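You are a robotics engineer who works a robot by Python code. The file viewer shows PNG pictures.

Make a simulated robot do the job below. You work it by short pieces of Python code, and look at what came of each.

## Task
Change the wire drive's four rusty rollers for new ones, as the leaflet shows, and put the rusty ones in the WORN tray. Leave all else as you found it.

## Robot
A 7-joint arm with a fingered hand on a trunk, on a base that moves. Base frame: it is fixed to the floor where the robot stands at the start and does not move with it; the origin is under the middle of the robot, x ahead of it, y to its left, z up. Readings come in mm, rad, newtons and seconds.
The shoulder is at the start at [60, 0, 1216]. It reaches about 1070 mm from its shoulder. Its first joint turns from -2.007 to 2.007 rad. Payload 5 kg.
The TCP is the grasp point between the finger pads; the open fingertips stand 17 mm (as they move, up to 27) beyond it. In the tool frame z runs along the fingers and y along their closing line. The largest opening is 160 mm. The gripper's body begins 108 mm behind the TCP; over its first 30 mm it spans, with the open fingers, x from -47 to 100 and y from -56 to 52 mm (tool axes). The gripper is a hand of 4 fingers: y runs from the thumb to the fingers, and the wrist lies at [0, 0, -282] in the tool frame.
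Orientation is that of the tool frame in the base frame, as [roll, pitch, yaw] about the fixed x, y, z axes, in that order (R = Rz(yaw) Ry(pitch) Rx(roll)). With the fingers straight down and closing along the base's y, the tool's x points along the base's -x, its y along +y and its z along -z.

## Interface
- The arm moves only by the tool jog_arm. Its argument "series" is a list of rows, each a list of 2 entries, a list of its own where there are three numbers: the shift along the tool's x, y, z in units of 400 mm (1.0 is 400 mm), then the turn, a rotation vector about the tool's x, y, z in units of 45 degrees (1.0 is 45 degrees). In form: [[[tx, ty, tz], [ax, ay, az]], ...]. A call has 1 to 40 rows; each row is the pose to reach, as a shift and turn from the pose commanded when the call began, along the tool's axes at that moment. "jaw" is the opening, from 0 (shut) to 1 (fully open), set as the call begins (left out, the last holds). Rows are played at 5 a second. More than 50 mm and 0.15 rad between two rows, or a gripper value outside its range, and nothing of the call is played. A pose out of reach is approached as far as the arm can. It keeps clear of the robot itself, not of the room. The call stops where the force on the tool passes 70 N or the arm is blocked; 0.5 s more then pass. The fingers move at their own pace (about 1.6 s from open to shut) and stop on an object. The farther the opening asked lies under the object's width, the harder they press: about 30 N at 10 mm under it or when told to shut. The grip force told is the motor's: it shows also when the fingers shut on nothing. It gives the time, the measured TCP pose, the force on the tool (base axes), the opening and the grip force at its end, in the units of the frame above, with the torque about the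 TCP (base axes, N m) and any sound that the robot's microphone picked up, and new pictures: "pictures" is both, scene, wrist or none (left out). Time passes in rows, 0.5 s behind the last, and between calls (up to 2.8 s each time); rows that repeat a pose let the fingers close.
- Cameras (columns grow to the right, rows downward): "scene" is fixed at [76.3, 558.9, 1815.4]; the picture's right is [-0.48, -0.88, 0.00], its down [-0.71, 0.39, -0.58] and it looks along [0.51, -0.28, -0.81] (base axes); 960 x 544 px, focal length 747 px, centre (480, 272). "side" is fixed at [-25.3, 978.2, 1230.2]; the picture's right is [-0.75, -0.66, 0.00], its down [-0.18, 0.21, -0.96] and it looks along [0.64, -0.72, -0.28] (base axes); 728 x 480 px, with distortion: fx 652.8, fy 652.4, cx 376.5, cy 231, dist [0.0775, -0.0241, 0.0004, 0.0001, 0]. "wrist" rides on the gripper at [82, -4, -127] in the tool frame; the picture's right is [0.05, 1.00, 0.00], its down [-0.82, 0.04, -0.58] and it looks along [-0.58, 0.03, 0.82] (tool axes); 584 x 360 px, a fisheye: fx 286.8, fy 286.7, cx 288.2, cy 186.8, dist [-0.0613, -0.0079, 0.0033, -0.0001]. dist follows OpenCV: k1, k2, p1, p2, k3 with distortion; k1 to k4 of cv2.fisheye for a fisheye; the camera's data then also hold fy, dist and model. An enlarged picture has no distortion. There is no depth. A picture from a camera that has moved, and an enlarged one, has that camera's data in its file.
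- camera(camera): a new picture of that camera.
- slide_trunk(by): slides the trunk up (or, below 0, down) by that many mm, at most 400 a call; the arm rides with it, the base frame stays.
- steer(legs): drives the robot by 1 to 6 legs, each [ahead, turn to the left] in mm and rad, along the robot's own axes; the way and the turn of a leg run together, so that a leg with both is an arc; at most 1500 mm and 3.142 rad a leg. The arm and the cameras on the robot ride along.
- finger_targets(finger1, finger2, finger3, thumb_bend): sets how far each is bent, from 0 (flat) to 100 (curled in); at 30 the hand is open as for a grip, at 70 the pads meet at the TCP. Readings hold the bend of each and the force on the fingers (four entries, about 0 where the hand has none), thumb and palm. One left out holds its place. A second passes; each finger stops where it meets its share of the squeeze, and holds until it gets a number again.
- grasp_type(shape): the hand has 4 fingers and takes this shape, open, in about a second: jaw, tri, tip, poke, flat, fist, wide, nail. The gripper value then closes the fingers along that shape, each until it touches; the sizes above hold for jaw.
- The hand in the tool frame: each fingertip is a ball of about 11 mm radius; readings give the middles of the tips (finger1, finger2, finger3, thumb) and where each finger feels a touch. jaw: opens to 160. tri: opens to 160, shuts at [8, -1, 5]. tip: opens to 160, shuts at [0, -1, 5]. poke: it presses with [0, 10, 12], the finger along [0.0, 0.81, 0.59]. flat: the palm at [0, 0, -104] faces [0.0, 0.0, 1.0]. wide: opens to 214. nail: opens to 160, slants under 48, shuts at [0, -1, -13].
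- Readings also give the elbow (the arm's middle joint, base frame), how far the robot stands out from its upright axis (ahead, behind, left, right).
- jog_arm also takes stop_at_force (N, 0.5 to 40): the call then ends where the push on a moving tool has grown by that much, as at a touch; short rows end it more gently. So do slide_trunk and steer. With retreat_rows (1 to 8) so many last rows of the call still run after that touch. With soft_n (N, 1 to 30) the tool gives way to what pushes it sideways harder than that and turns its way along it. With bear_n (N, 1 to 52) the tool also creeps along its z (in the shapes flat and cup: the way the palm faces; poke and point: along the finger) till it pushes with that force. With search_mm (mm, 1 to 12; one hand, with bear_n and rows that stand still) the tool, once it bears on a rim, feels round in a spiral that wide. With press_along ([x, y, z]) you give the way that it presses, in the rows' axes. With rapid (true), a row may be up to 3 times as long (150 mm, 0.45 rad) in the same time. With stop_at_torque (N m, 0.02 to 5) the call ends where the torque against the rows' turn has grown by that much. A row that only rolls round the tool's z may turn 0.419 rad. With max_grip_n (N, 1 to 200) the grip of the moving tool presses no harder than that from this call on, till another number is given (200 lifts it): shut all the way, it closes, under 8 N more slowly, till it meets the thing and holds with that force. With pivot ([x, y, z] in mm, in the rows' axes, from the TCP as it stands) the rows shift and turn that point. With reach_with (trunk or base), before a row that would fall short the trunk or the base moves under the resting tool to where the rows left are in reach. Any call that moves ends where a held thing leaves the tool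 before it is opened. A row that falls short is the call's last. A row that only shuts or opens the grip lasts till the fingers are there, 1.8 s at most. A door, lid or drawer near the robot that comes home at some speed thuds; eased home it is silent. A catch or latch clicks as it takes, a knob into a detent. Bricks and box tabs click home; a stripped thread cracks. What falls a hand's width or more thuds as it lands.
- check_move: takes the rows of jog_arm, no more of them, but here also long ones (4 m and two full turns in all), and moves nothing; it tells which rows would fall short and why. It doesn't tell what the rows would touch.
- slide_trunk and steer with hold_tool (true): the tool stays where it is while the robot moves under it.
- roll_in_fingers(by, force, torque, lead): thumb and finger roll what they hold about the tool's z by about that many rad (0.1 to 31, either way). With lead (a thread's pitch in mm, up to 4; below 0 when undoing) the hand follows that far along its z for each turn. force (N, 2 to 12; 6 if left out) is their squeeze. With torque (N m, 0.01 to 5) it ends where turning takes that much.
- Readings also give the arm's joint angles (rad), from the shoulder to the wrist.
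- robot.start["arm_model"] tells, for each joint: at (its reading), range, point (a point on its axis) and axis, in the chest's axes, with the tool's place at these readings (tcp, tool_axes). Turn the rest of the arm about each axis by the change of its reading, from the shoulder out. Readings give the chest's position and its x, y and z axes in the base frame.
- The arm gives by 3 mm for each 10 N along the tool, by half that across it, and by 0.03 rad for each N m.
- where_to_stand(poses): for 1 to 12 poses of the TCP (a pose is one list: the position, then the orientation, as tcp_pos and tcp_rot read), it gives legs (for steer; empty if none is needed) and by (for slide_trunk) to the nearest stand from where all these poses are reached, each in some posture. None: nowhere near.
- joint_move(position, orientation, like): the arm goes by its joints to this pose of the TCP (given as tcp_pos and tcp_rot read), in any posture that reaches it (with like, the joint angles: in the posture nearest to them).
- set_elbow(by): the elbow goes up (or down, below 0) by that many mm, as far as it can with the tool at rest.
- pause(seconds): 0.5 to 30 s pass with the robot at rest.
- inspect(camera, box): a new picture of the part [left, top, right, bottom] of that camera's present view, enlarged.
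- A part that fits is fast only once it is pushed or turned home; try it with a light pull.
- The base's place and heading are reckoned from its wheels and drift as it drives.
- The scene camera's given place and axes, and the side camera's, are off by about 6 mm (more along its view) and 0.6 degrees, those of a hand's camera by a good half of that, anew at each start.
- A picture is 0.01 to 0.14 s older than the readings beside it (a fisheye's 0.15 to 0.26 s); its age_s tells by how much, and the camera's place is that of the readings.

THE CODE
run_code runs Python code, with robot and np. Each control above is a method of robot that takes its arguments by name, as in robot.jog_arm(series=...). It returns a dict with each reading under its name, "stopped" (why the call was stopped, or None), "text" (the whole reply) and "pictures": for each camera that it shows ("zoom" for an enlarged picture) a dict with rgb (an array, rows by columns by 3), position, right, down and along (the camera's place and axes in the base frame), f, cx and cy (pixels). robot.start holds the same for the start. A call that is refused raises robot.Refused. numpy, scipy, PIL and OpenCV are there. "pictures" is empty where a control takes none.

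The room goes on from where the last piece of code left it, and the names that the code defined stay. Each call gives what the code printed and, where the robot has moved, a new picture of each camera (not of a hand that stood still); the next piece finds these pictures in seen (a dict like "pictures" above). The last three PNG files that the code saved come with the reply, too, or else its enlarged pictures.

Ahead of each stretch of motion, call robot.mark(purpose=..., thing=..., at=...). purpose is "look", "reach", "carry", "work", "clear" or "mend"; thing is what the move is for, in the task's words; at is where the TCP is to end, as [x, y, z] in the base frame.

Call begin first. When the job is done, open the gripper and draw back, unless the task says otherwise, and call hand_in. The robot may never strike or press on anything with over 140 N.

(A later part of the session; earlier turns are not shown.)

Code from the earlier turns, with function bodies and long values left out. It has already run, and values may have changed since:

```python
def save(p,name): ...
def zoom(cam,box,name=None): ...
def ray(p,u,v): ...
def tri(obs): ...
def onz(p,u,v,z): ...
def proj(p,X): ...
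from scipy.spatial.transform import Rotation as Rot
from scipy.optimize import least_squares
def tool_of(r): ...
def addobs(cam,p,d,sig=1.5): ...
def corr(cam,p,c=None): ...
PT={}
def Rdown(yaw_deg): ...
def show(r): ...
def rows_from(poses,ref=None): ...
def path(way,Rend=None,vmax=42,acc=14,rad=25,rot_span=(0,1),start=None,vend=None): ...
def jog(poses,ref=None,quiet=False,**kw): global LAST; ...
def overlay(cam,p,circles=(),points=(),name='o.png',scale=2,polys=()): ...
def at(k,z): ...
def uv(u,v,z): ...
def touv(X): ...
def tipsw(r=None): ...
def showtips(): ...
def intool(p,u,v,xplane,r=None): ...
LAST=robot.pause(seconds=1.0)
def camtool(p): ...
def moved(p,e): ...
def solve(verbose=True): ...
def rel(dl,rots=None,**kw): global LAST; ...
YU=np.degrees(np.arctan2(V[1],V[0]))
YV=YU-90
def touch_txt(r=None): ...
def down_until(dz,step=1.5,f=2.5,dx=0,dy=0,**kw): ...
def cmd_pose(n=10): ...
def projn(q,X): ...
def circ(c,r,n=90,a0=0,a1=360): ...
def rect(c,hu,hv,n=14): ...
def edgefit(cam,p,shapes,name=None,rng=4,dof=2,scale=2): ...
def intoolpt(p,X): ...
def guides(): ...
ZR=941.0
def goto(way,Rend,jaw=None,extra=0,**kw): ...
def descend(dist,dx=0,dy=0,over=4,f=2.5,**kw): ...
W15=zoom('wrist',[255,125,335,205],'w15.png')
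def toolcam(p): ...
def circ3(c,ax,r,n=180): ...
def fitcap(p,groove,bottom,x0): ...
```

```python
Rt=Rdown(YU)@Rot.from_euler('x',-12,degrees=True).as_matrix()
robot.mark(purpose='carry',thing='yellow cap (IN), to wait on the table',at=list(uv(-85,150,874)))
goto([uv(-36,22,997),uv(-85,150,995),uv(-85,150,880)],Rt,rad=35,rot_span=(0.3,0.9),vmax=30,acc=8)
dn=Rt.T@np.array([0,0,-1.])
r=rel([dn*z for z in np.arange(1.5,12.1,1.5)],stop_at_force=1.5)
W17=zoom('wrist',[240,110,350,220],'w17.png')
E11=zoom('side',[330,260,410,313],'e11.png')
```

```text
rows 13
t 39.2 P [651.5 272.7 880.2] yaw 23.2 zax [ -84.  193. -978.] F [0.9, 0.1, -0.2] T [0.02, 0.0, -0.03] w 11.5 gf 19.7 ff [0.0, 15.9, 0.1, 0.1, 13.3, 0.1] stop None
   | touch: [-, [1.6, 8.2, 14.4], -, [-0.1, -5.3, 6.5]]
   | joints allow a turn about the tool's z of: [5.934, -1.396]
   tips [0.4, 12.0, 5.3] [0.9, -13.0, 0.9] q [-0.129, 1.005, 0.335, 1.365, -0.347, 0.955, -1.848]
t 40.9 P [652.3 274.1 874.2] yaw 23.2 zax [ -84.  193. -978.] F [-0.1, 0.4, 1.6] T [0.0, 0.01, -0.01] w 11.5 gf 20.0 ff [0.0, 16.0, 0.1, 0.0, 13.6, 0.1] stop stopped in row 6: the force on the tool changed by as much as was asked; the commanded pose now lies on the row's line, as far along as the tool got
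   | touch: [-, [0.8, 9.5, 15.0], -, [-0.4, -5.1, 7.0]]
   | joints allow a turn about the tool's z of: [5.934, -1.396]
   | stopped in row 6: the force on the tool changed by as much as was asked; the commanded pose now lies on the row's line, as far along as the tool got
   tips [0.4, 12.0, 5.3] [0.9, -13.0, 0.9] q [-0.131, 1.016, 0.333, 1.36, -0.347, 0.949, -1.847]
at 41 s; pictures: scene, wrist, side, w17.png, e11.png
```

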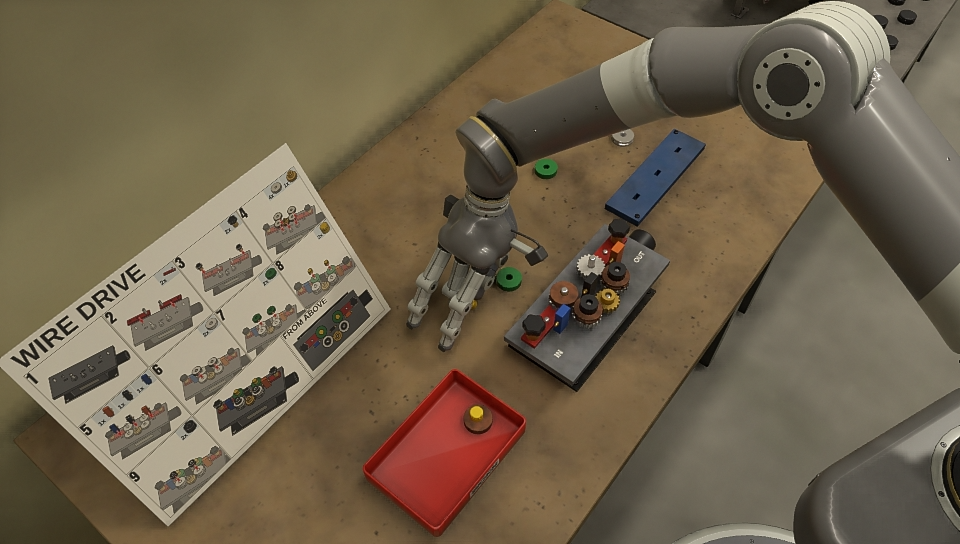

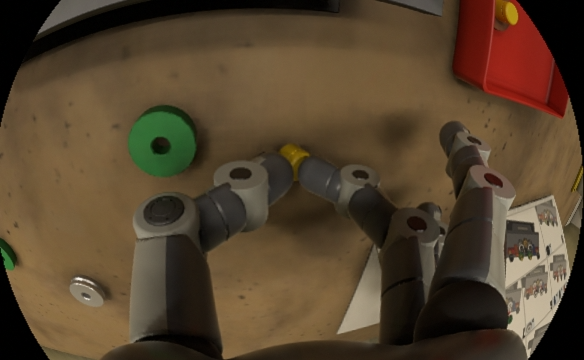

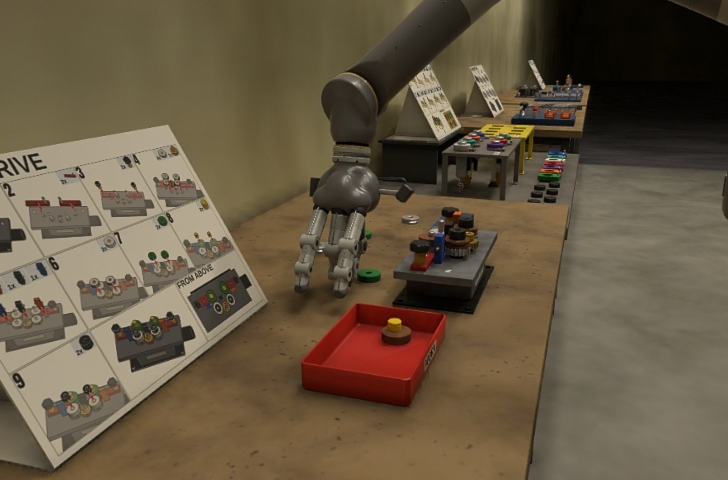

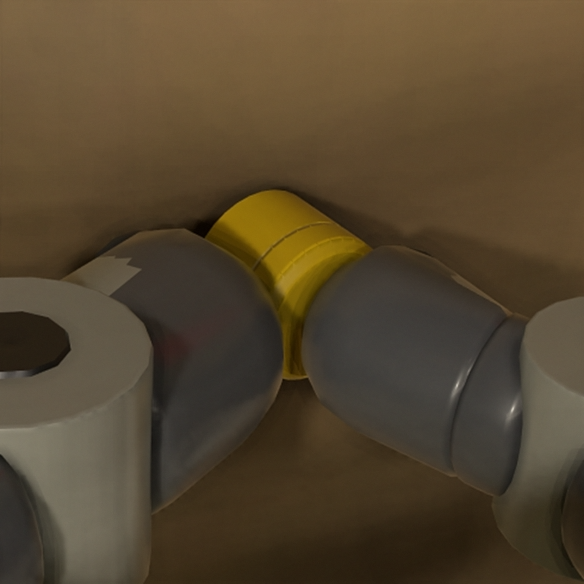

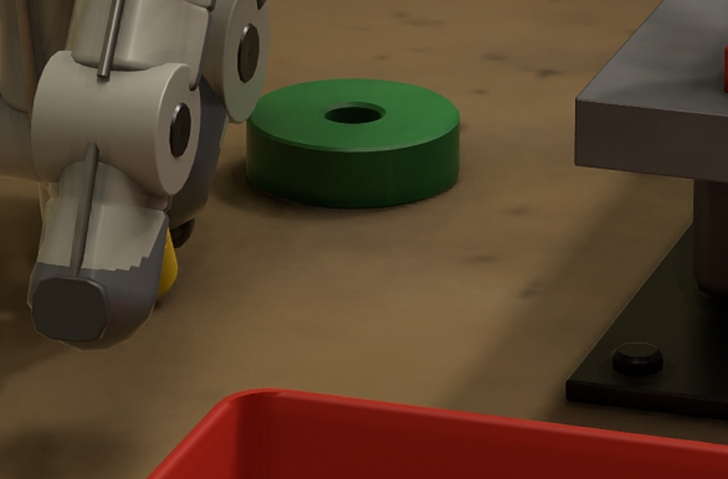

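```python
robot.mark(purpose='clear',thing='yellow cap (IN)',at=list(uv(-85,150,878)))
r=rel([dn*z for z in (0,-0.5,-1.2,-2,-2.5)],jaw=28/160)
W18=zoom('wrist',[230,100,360,230],'w18.png')
Z8=zoom('scene',[520,230,680,320],'z8.png')
```

```text
t 43.0 P [653.3 272.9 876.1] yaw 23.2 zax [ -84.  193. -978.] F [0.2, 0.4, 0.6] T [0.01, 0.04, -0.01] w 27.9 gf 0.0 ff [0.0, 0.1, 0.1, 0.0, 0.1, 0.0] stop None
   | joints allow a turn about the tool's z of: [5.934, -1.396]
   tips [0.3, 25.6, 6.0] [0.1, -25.6, 4.3] q [-0.129, 1.011, 0.333, 1.363, -0.347, 0.951, -1.847]
at 43 s; pictures: scene, wrist, side, w18.png, z8.png
```

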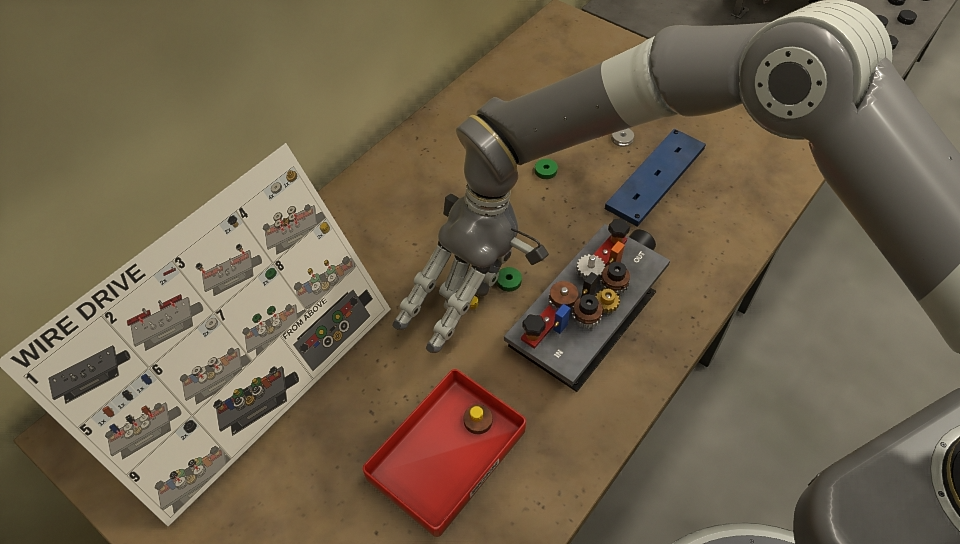

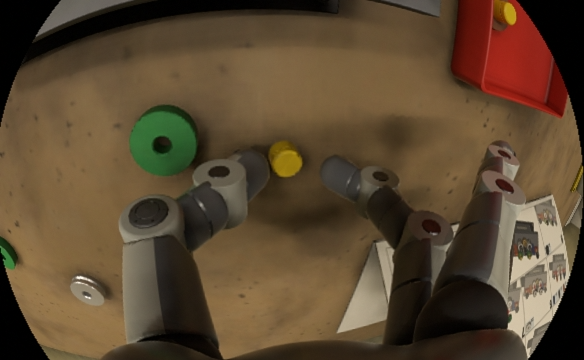

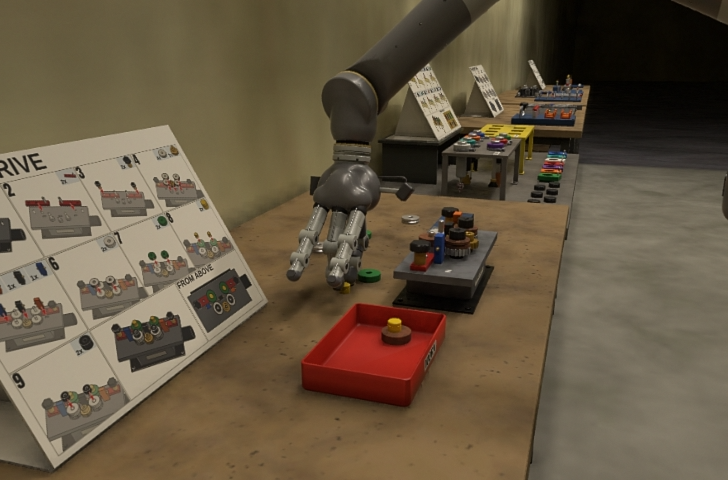

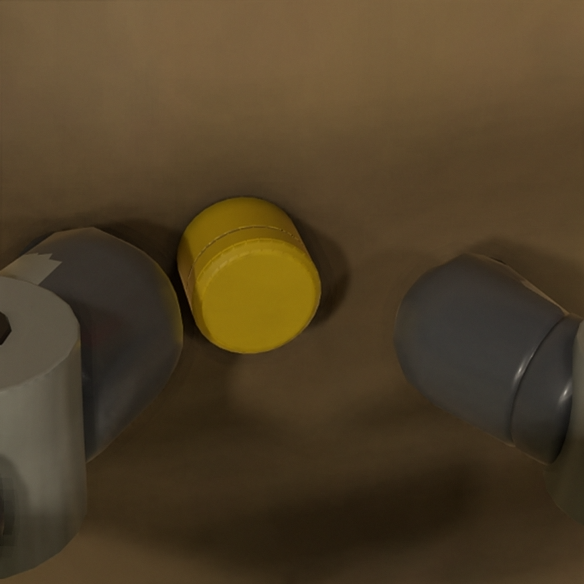

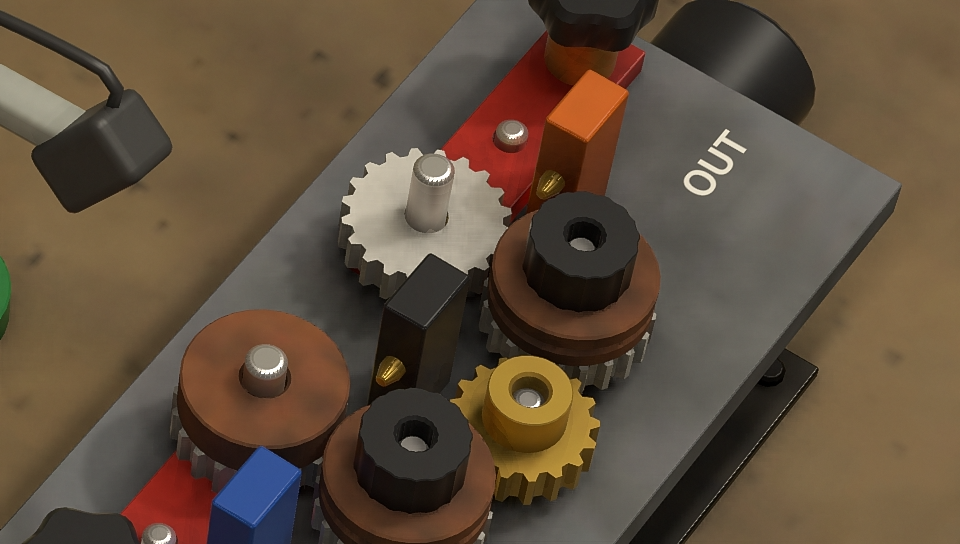

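```python
P,_=tool_of(LAST);Rg=Rdown(YU);tgt=at('capIN',978)+Rg@np.array([0,2,0])
robot.mark(purpose='reach',thing='rusty roller (IN, back)',at=list(at('capIN',957)))
goto([[P[0],P[1],1000],[tgt[0],tgt[1],1000],tgt],Rg,rad=35,rot_span=(0.2,0.8),acc=10)
W19=zoom('wrist',[190,50,410,270])
d,s=edgefit('wrist',W19,[circ(PT['nutIN'],13),circ(PT['nutIN'],4.8),circ(at('nutIN',ZR),20),circ(at('capIN',ZR),20),circ(PT['brass'],10)],dof=2)
print(d,s,'roller top in tool',intoolpt(W19,at('capIN',ZR)+d))
d,s=edgefit('wrist',W19,[circ(at('capIN',ZR),20)],dof=2,name='w19.png')
print(d,s,'roller top in tool',intoolpt(W19,at('capIN',ZR)+d))
```

```text
rows 11
t 45.5 P [549.6 178.6 979.9] yaw 23.2 zax [    1.     0. -1000.] F [-0.1, -0.3, 0.8] T [-0.03, 0.0, -0.01] w 27.9 gf 0.1 ff [0.0, 0.0, 0.0, 0.0, 0.0, 0.1] stop None
   | joints allow a turn about the tool's z of: [6.283, -1.745]
   tips [0.3, 25.6, 6.0] [0.1, -25.6, 4.3] q [-0.131, 0.548, 0.269, 1.883, -0.433, 0.859, -1.684]
[ 0.2 -2.1  0. ] 0.6054558987071181 roller top in tool [-0.5 -2.7 38. ]
[-0.6 -3.6  0. ] 0.7469861645059185 roller top in tool [ 0.9 -3.7 38. ]
at 46 s; pictures: scene, wrist, side, w19.png
```

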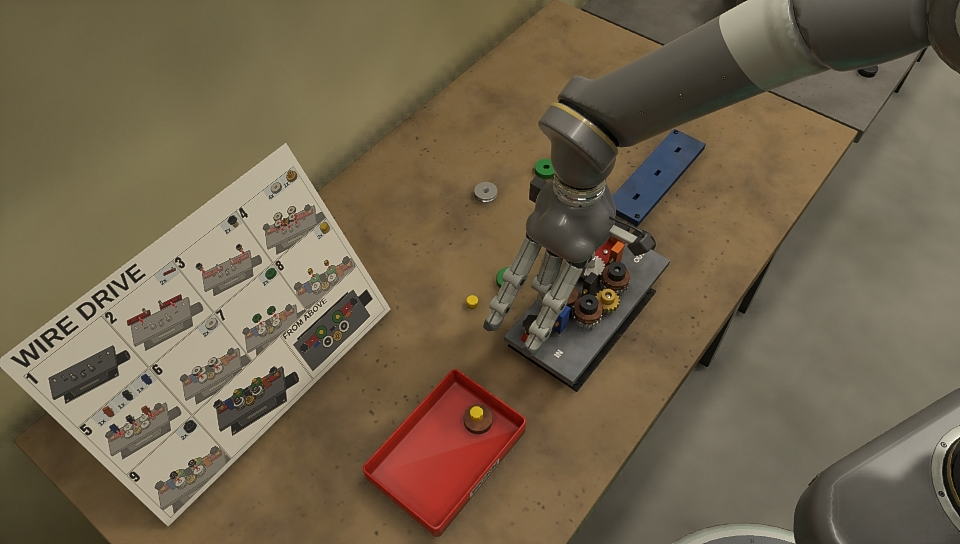

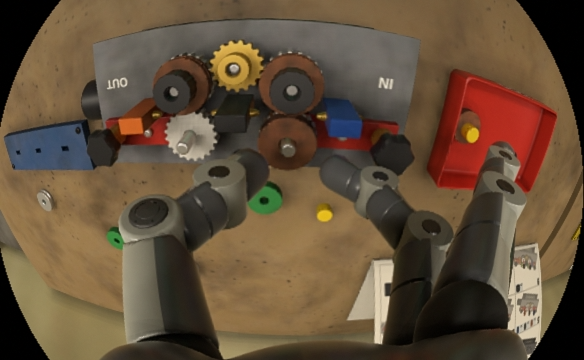

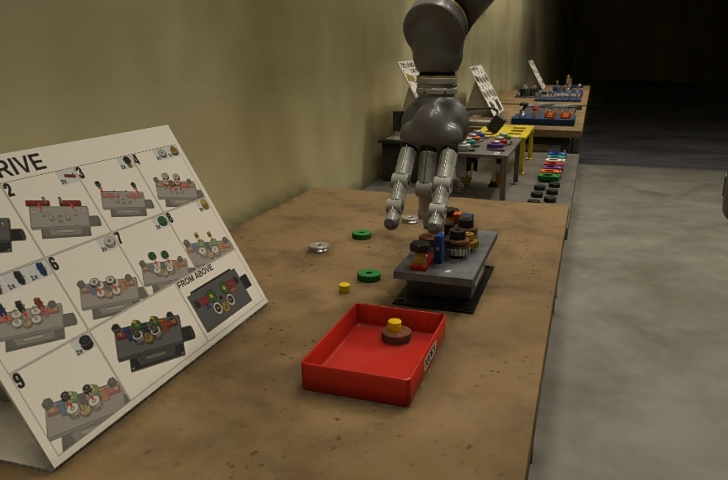

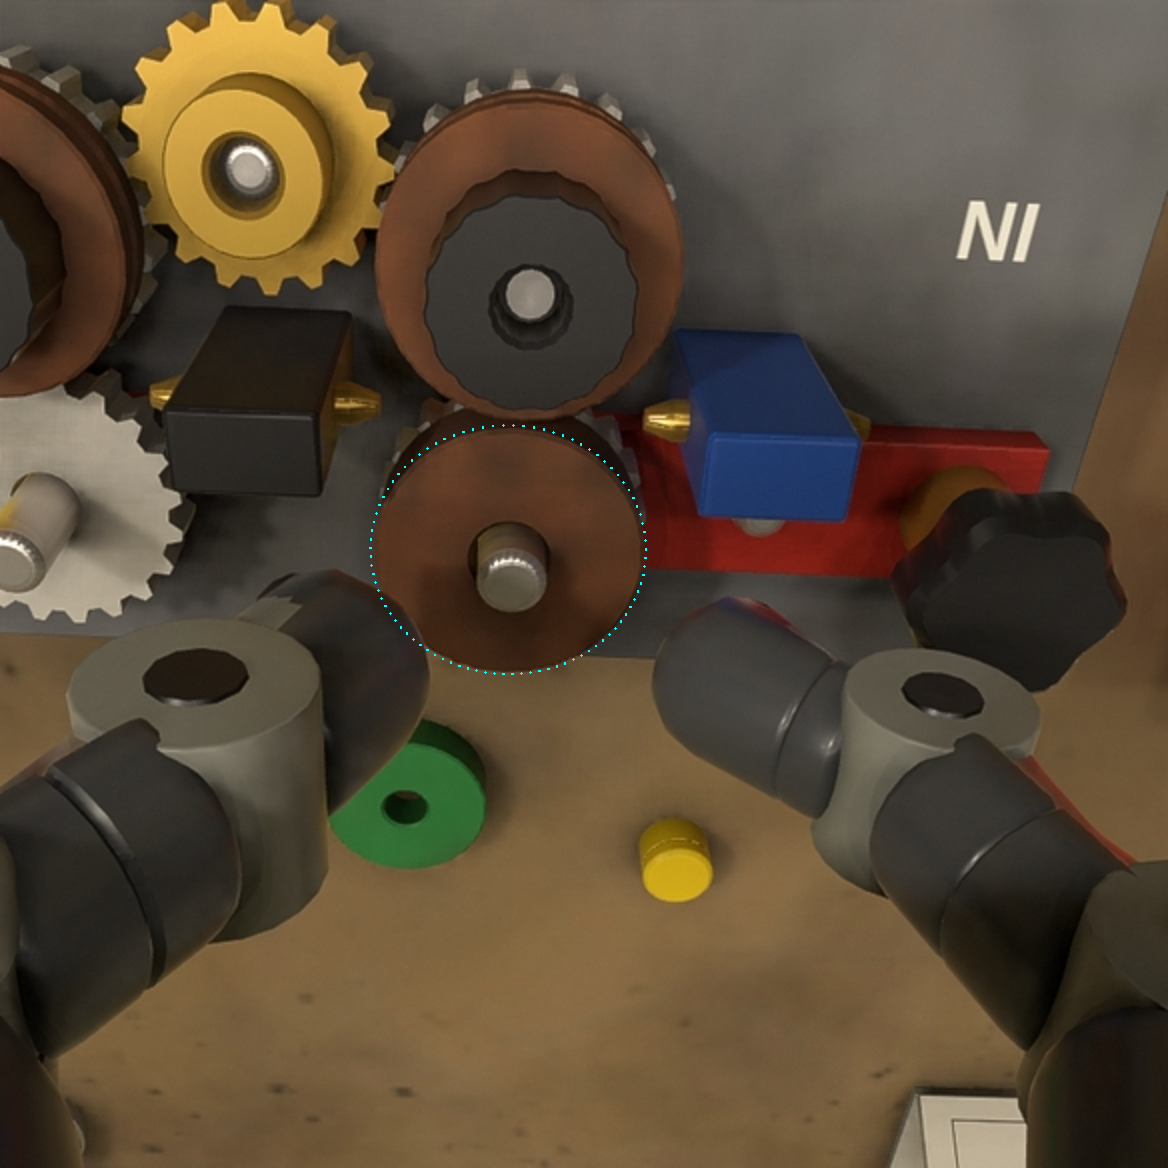

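```python
descend(22,dx=0,dy=-1.8)
robot.mark(purpose='work',thing='rusty roller (IN, back)',at=list(at('capIN',975)))
r=rel([[0,0,0]]*7,jaw=0,max_grip_n=20,bear_n=3)
W20=zoom('wrist',[205,85,385,265],'w20.png')
```

```text
t 47.9 P [551.8 176.1 956.9] yaw 23.2 zax [    2.    -1. -1000.] F [-0.1, 0.4, 1.7] T [-0.02, -0.01, -0.01] w 27.3 gf 0.0 ff [0.0, 0.3, 0.0, 0.0, 1.4, 0.0] stop stopped in row 9: the force on the tool changed by as much as was asked; the commanded pose now lies on the row's line, as far along as the tool got
   | touch: [-, -, -, [-1.3, -22.1, 14.8]]
   | joints allow a turn about the tool's z of: [6.283, -1.745]
   | stopped in row 9: the force on the tool changed by as much as was asked; the commanded pose now lies on the row's line, as far along as the tool got
   tips [0.3, 25.6, 6.0] [0.1, -25.6, 4.3] q [-0.136, 0.592, 0.258, 1.885, -0.436, 0.806, -1.658]
t 50.0 P [550.8 175.8 958.1] yaw 23.2 zax [    1.    -2. -1000.] F [0.9, -1.9, 2.5] T [-0.04, -0.05, -0.03] w 17.9 gf 19.8 ff [0.0, 15.9, 0.0, 0.0, 19.0, 0.1] stop None
   | mean force: [0.33, -1.45, 3.61]
   | touch: [-, [-0.8, 19.5, 17.2], -, [-1.4, -18.6, 18.4]]
   | joints allow a turn about the tool's z of: [6.283, -1.745]
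   tips [0.0, 22.0, 6.2] [-0.5, -17.0, 4.5] q [-0.136, 0.588, 0.258, 1.885, -0.438, 0.81, -1.66]
at 50 s; pictures: scene, wrist, side, w20.png
```

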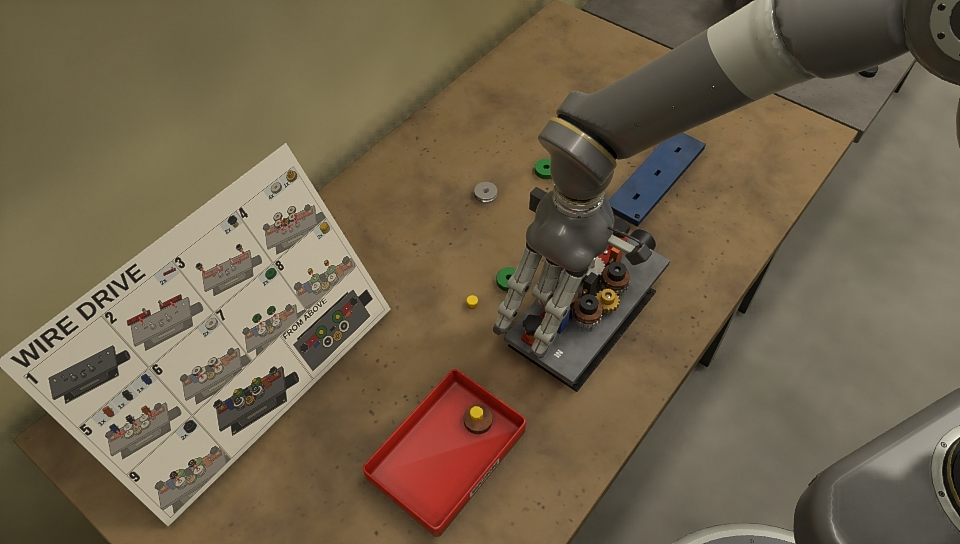

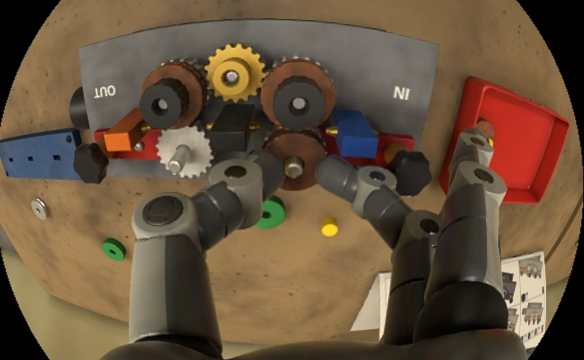

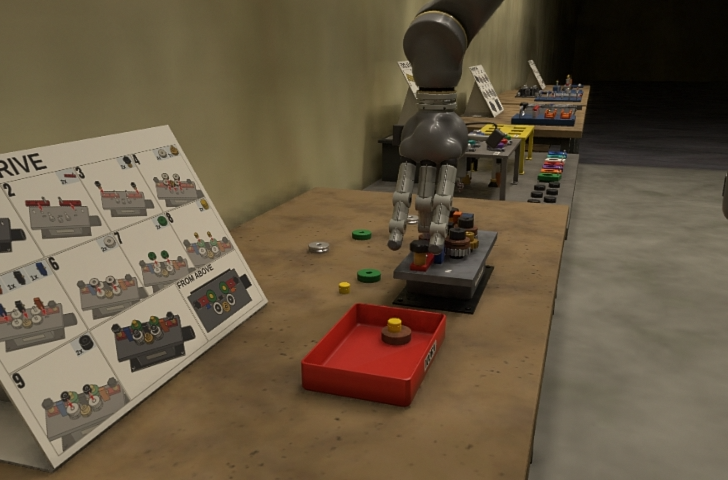

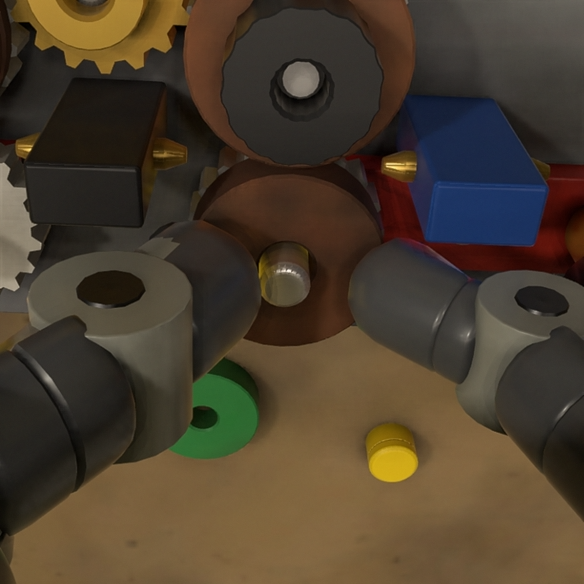

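```python
def held_roller(r=None):
    r=r or LAST;t=r['fingertips'];g=t[1][1]-t[3][1]
    return 35<g<44 and r['finger forces'][1]>6 and r['finger forces'][4]>6
def to_tray(u,v=21,Rend=None):
    P,_=tool_of(LAST)
    goto([[P[0],P[1],1012],uv(u,v,1008),uv(u,v,889)],Rdown(YV) if Rend is None else Rend,rad=28,rot_span=(0.08,0.75),vmax=36,acc=9)
    assert held_roller()
    down_until(12,step=1.5,f=2.0)
    robot.mark(purpose='clear',thing='rusty roller in the WORN tray',at=list(uv(u,v,930)))
    rel([[0,0,0]]*3,jaw=32/160)
r=rel([[0,0.4,-z] for z in (1,2.5,5,8,12,16,20,24,28)],stop_at_force=12)
W21=zoom('wrist',[205,85,385,265],'w21.png')
if held_roller() and not r['stopped']:
    robot.mark(purpose='carry',thing='rusty roller (IN, back) to the WORN tray',at=list(uv(-277,21,883)))
    to_tray(-277)
```

```text
t 52.2 P [551.5 176.7 984.7] yaw 23.3 zax [   -0.     1. -1000.] F [-0.9, 0.1, -1.4] T [-0.01, 0.0, -0.01] w 18.0 gf 19.6 ff [0.0, 16.3, 0.0, 0.0, 17.3, 0.0] stop None
   | touch: [-, [-0.4, 19.7, 17.1], -, [-0.9, -19.7, 18.3]]
   | joints allow a turn about the tool's z of: [6.283, -1.571]
   tips [0.0, 22.0, 6.2] [-0.5, -17.0, 4.5] q [-0.122, 0.541, 0.274, 1.878, -0.435, 0.873, -1.693]
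rows 21
t 56.7 P [457.5 397.5 889.9] yaw -66.6 zax [    2.     4. -1000.] F [0.5, 0.6, -1.8] T [0.0, 0.03, -0.04] w 18.0 gf 20.5 ff [0.1, 16.1, 0.1, 0.0, 16.3, 0.0] stop None
   | touch: [-, [-0.6, 19.9, 16.4], -, [-0.6, -20.3, 18.5]]
   | joints allow a turn about the tool's z of: [4.014, -3.665]
   tips [0.0, 22.0, 6.2] [-0.5, -17.0, 4.5] q [-0.777, 0.771, 0.009, 1.742, -0.195, 0.726, 0.192]
t 58.5 P [457.6 399.4 882.3] yaw -66.6 zax [    2.     4. -1000.] F [0.6, 0.0, 0.3] T [0.04, 0.04, 0.02] w 18.0 gf 19.7 ff [0.1, 16.5, 0.1, 0.1, 16.7, 0.0] stop stopped in row 7: the force on the tool changed by as much as was asked; the commanded pose now lies on the row's line, as far along as the tool got
   | touch: [-, [-0.2, 19.5, 17.8], -, [-1.8, -19.9, 17.7]]
   | joints allow a turn about the tool's z of: [4.014, -3.665]
   | stopped in row 7: the force on the tool changed by as much as was asked; the commanded pose now lies on the row's line, as far along as the tool got
   tips [0.0, 22.0, 6.2] [-0.5, -17.0, 4.5] q [-0.778, 0.785, 0.009, 1.738, -0.192, 0.712, 0.199]
t 59.9 P [457.6 399.3 882.3] yaw -66.6 zax [    2.     4. -1000.] F [0.7, -0.1, -0.4] T [-0.01, 0.04, 0.02] w 32.7 gf 0.0 ff [0.0, 0.0, 0.0, 0.0, 0.0, 0.0] stop None
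   | mean force: [0.01, 0.17, -0.11]
   | joints allow a turn about the tool's z of: [4.014, -3.665]
   tips [0.1, 27.0, 7.1] [0.9, -29.0, 3.9] q [-0.778, 0.785, 0.009, 1.74, -0.192, 0.71, 0.199]
at 60 s; pictures: scene, wrist, side, w21.png
```

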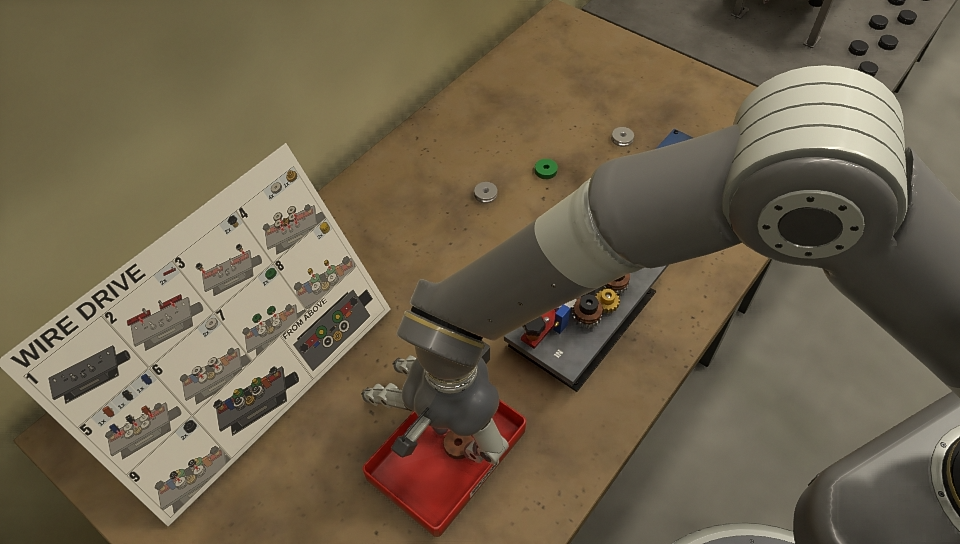

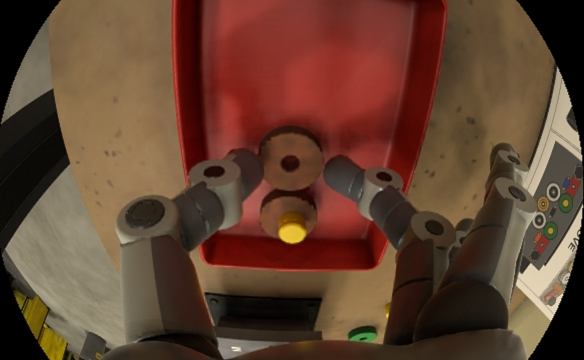

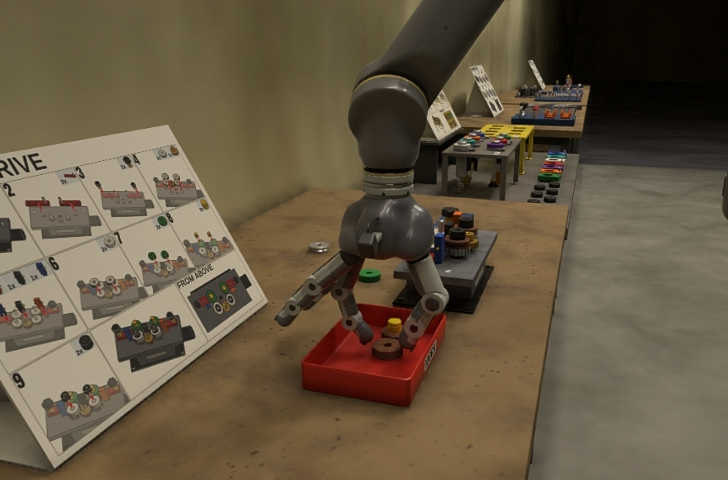

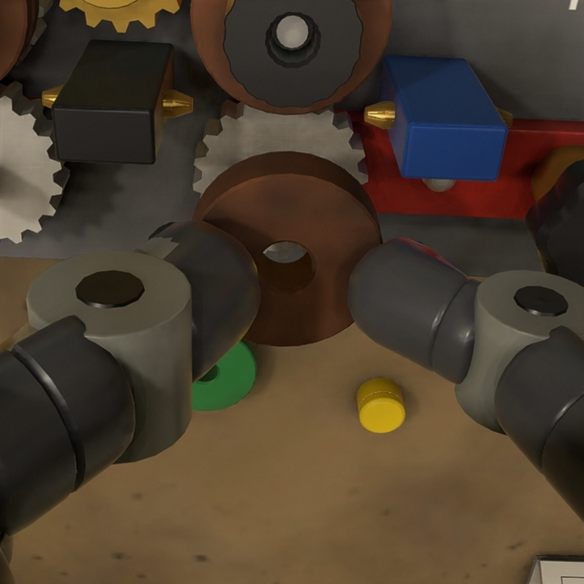

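```python
P,_=tool_of(LAST);Rg=Rdown(YV-22);tgt=at('nutIN',981)+Rg@np.array([0,0,0])
robot.mark(purpose='reach',thing='black nut on the IN roller',at=list(at('nutIN',958)))
goto([[P[0],P[1],1005],[tgt[0],tgt[1],1002],tgt],Rg,rad=35,rot_span=(0.3,0.85),acc=10,jaw=35/160)
W22=zoom('wrist',[190,50,410,270])
d,s=edgefit('wrist',W22,[circ(PT['nutIN'],13),circ(PT['nutIN'],4.8),circ(at('nutIN',ZR),20),circ(PT['brass'],10)],dof=2,name='w22.png')
print(d,s,'nut top in tool',intoolpt(W22,PT['nutIN']+d))
d3,s=edgefit('wrist',W22,[circ(PT['nutIN'],13),circ(PT['nutIN'],4.8),circ(at('nutIN',ZR),20),circ(PT['brass'],10)]+guides()[:2],dof=3)
print(d3,s,'nut top in tool',intoolpt(W22,PT['nutIN']+d3))
```

```text
rows 14
t 63.0 P [514.6 159.7 980.9] yaw -88.8 zax [    2.    -1. -1000.] F [-0.2, -1.0, 0.2] T [0.01, 0.02, 0.01] w 34.4 gf 0.1 ff [0.0, 0.0, 0.0, 0.0, 0.1, 0.1] stop None
   | joints allow a turn about the tool's z of: [4.538, -3.665]
   tips [0.2, 27.8, 5.7] [-0.7, -29.8, 3.8] q [-0.44, 0.457, -0.117, 2.016, -0.12, 0.777, 0.045]
[1.3 1.5 0. ] 0.8484602732602405 nut top in tool [ 1.2  0.4 25.8]
[ 1.5  0.  -2.4] 0.8178758583285978 nut top in tool [-0.2  0.6 28.2]
at 63 s; pictures: scene, wrist, side, w22.png
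```

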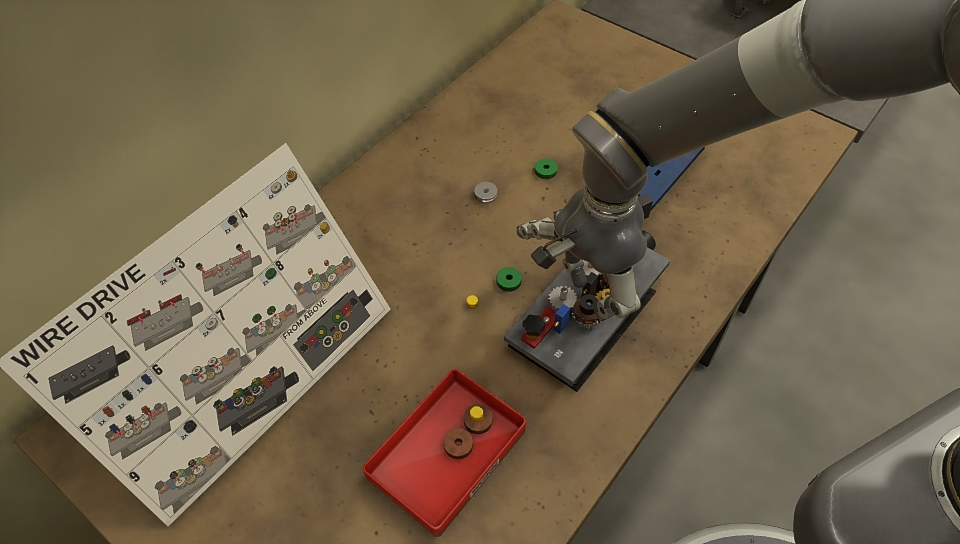

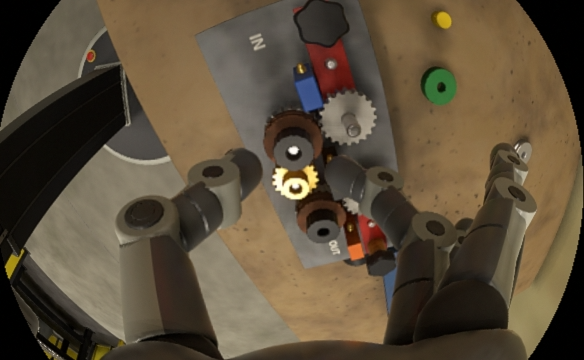

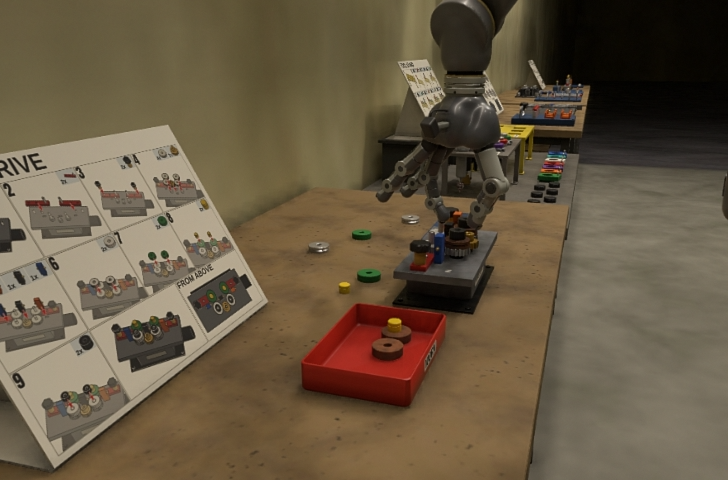

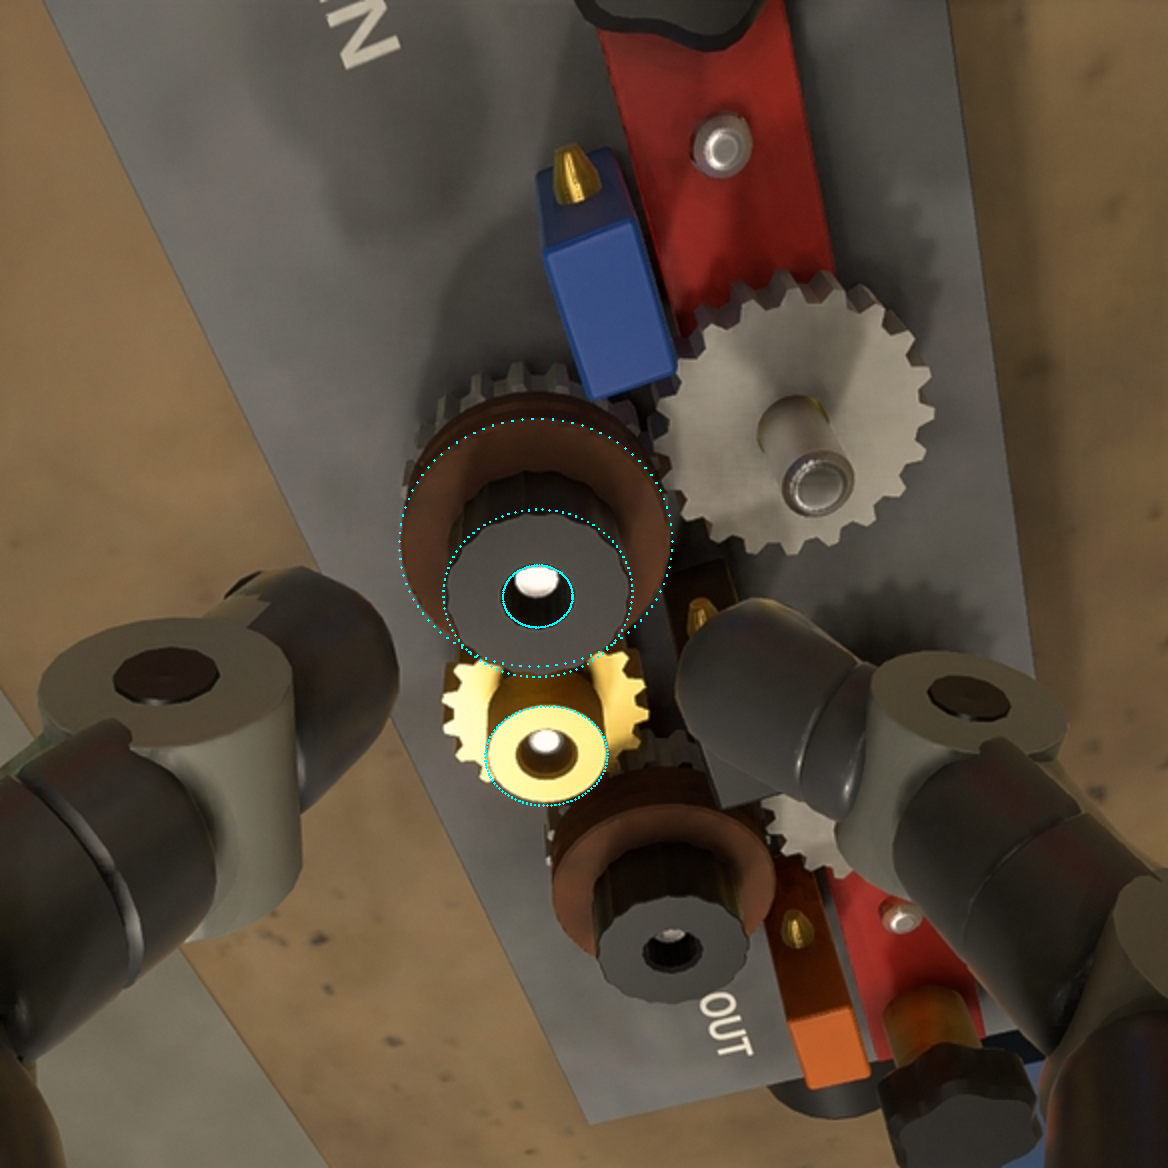

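```python
descend(23,dx=0.7,dy=0.2,over=0,f=3)
robot.mark(purpose='work',thing='black nut on the IN roller',at=list(at('nutIN',958)))
r=rel([[0,0,0]]*6,jaw=0,max_grip_n=20)
E12=zoom('side',[405,196,505,262],'e12.png')
W23=zoom('wrist',[205,85,385,265],'w23.png')
```

```text
t 64.9 P [514.4 162.7 956.8] yaw -88.8 zax [    2.    -1. -1000.] F [0.8, 0.5, 0.7] T [-0.01, 0.03, -0.03] w 34.4 gf 0.1 ff [0.1, 0.0, 0.1, 0.1, 0.0, 0.0] stop None
   | joints allow a turn about the tool's z of: [4.538, -3.665]
   tips [0.2, 27.8, 5.7] [-0.7, -29.8, 3.8] q [-0.436, 0.504, -0.11, 2.021, -0.096, 0.716, 0.061]
t 67.0 P [514.2 162.6 957.2] yaw -88.7 zax [   11.    -1. -1000.] F [-1.0, 0.1, 0.3] T [-0.01, -0.24, 0.03] w 23.0 gf 20.6 ff [0.0, 18.5, 0.0, 0.0, 17.3, 0.0] stop None
   | mean force: [-0.39, 0.01, 0.75]
   | touch: [-, [-3.3, 17.7, 15.2], -, [-0.7, -12.6, 3.5]]
   | joints allow a turn about the tool's z of: [4.538, -3.665]
   tips [-0.5, 22.0, 5.9] [-0.3, -21.9, 3.8] q [-0.438, 0.501, -0.112, 2.028, -0.094, 0.705, 0.065]
at 67 s; pictures: scene, wrist, side, e12.png, w23.png
```

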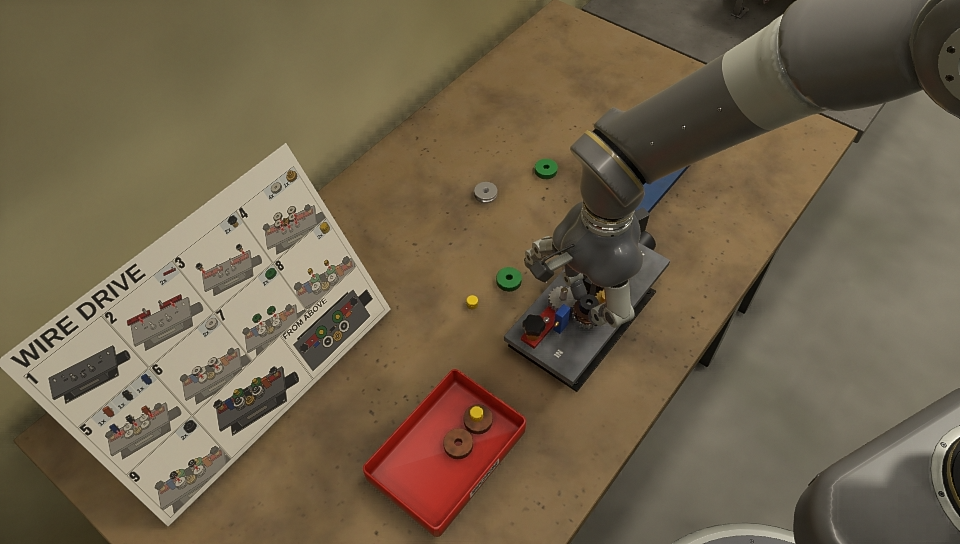

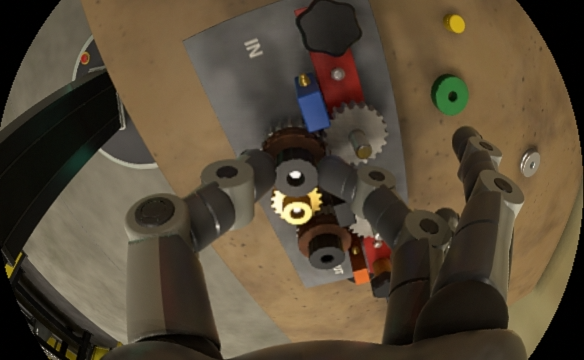

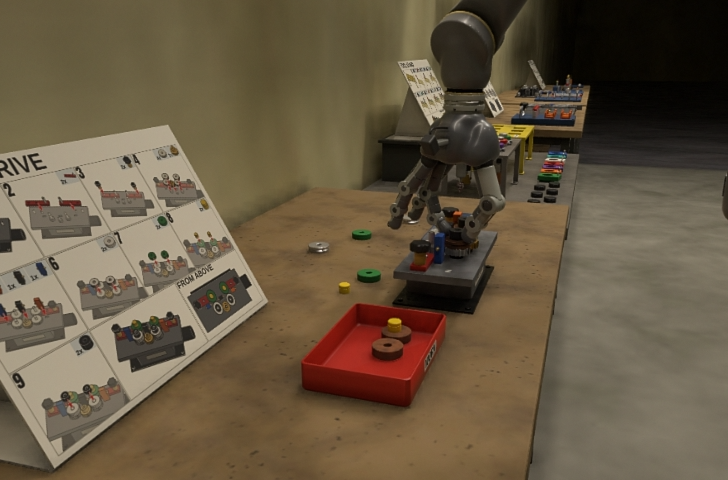

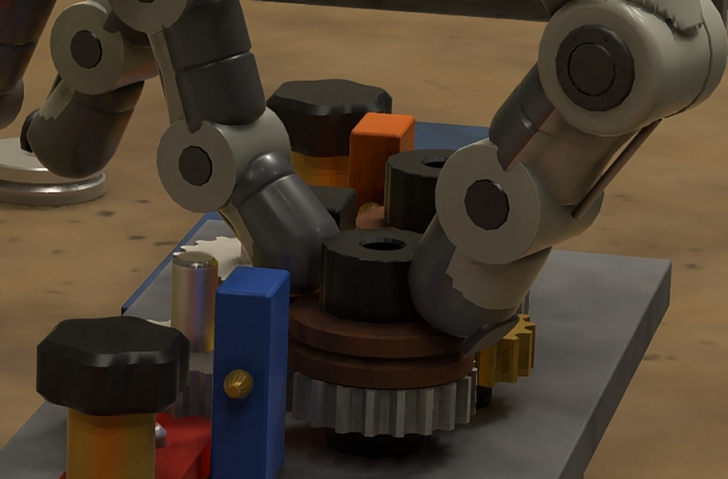

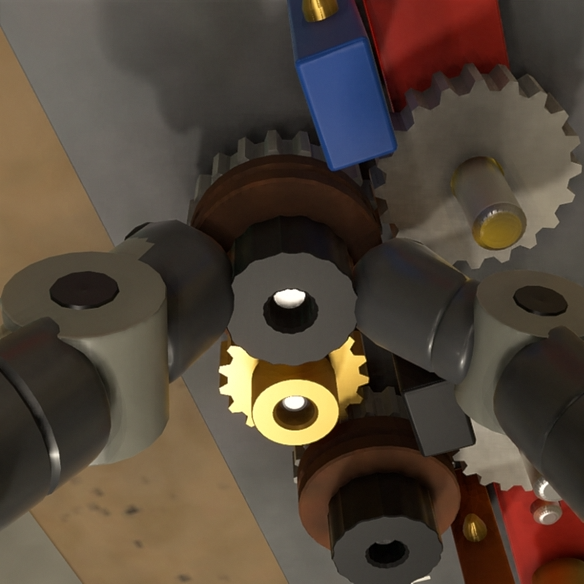

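```python
r=rel([[-0.5,0,-z] for z in (1,2,3,4,5,6,7.5,9)],stop_at_force=12)
E13=zoom('side',[405,196,505,262],'e13.png')
W24=zoom('wrist',[205,85,385,265],'w24.png')
```

```text
t 69.1 P [513.5 161.3 958.1] yaw -88.7 zax [    9.     1. -1000.] F [-1.4, 0.3, -4.9] T [0.0, -0.18, 0.02] w 21.1 gf 20.1 ff [0.0, 16.7, 0.0, 0.0, 16.8, 0.0] stop stopped in row 8: the force on the tool changed by as much as was asked; the commanded pose now lies on the row's line, as far along as the tool got
   | touch: [-, [-3.1, 17.2, 13.5], -, [0.7, -12.3, 4.1]]
   | joints allow a turn about the tool's z of: [4.538, -3.665]
   | stopped in row 8: the force on the tool changed by as much as was asked; the commanded pose now lies on the row's line, as far along as the tool got
   tips [0.5, 20.8, 5.7] [-0.3, -21.9, 3.8] q [-0.438, 0.499, -0.11, 2.026, -0.098, 0.71, 0.063]
at 69 s; pictures: scene, wrist, side, e13.png, w24.png
```

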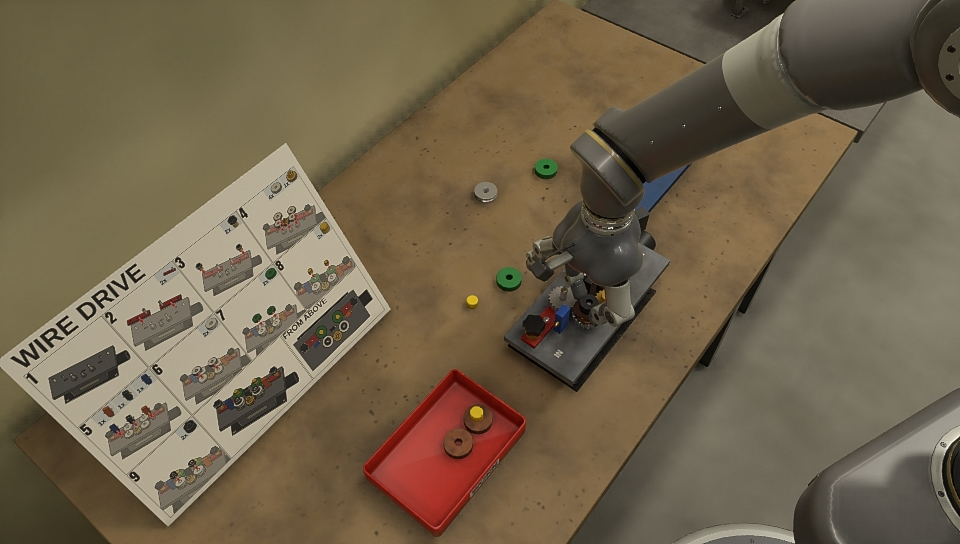

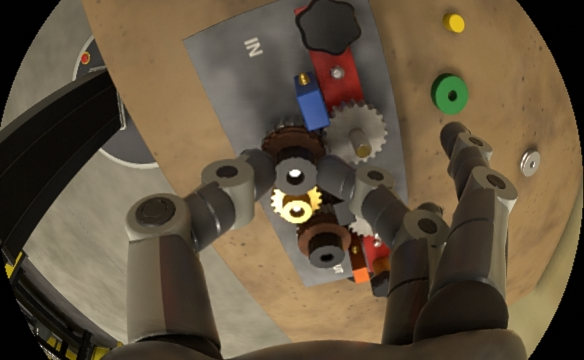

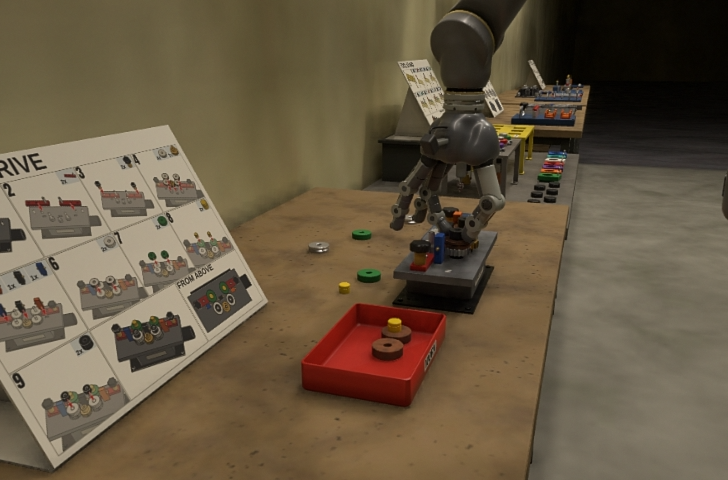

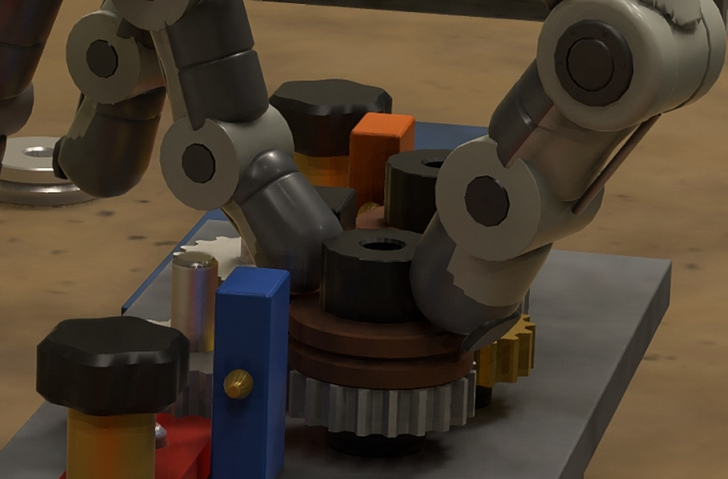

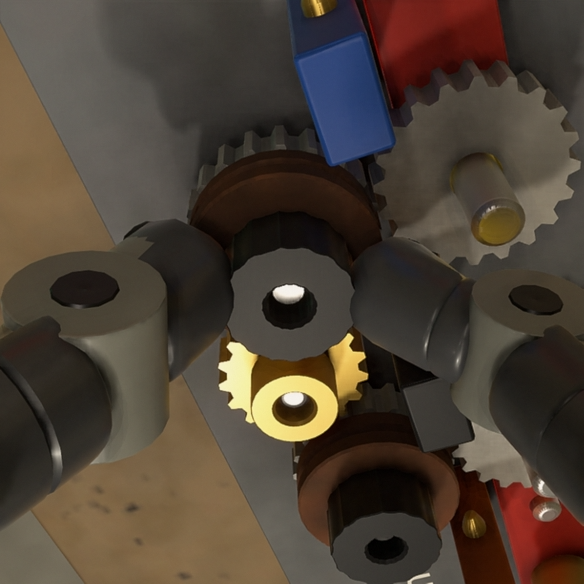

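```python
sh=[circ(PT['nutIN'],13),circ(PT['nutIN'],4.8),circ(at('nutIN',ZR),20),circ(PT['brass'],10),circ(PT['nutOUT'],13)]+guides()[:1]
for dof in(2,3):
    d,s=edgefit('wrist',W24,sh,dof=dof,name='w24o.png');print(d,s,intoolpt(W24,PT['nutIN']+d))
c=cmd_pose();print(c[0],np.round(c[1][:,2]*1000),tool_of(LAST)[0],PT['nutIN'])
N0=zoom('scene',[560,280,640,325],'n0.png')
```

```text
[ 2.  -0.4  0. ] 0.7299401982286019 [-1.6  1.3  3.2]
[ 2.1 -0.5 -0.2] 0.7325196276229394 [-1.7  1.5  3.4]
[514.2 160.3 959. ] [    1.    -1. -1000.] [513.5 161.3 958.1] [514.1 160.2 955.2]
at 69 s; pictures: scene, wrist, side, w24o.png, n0.png
```

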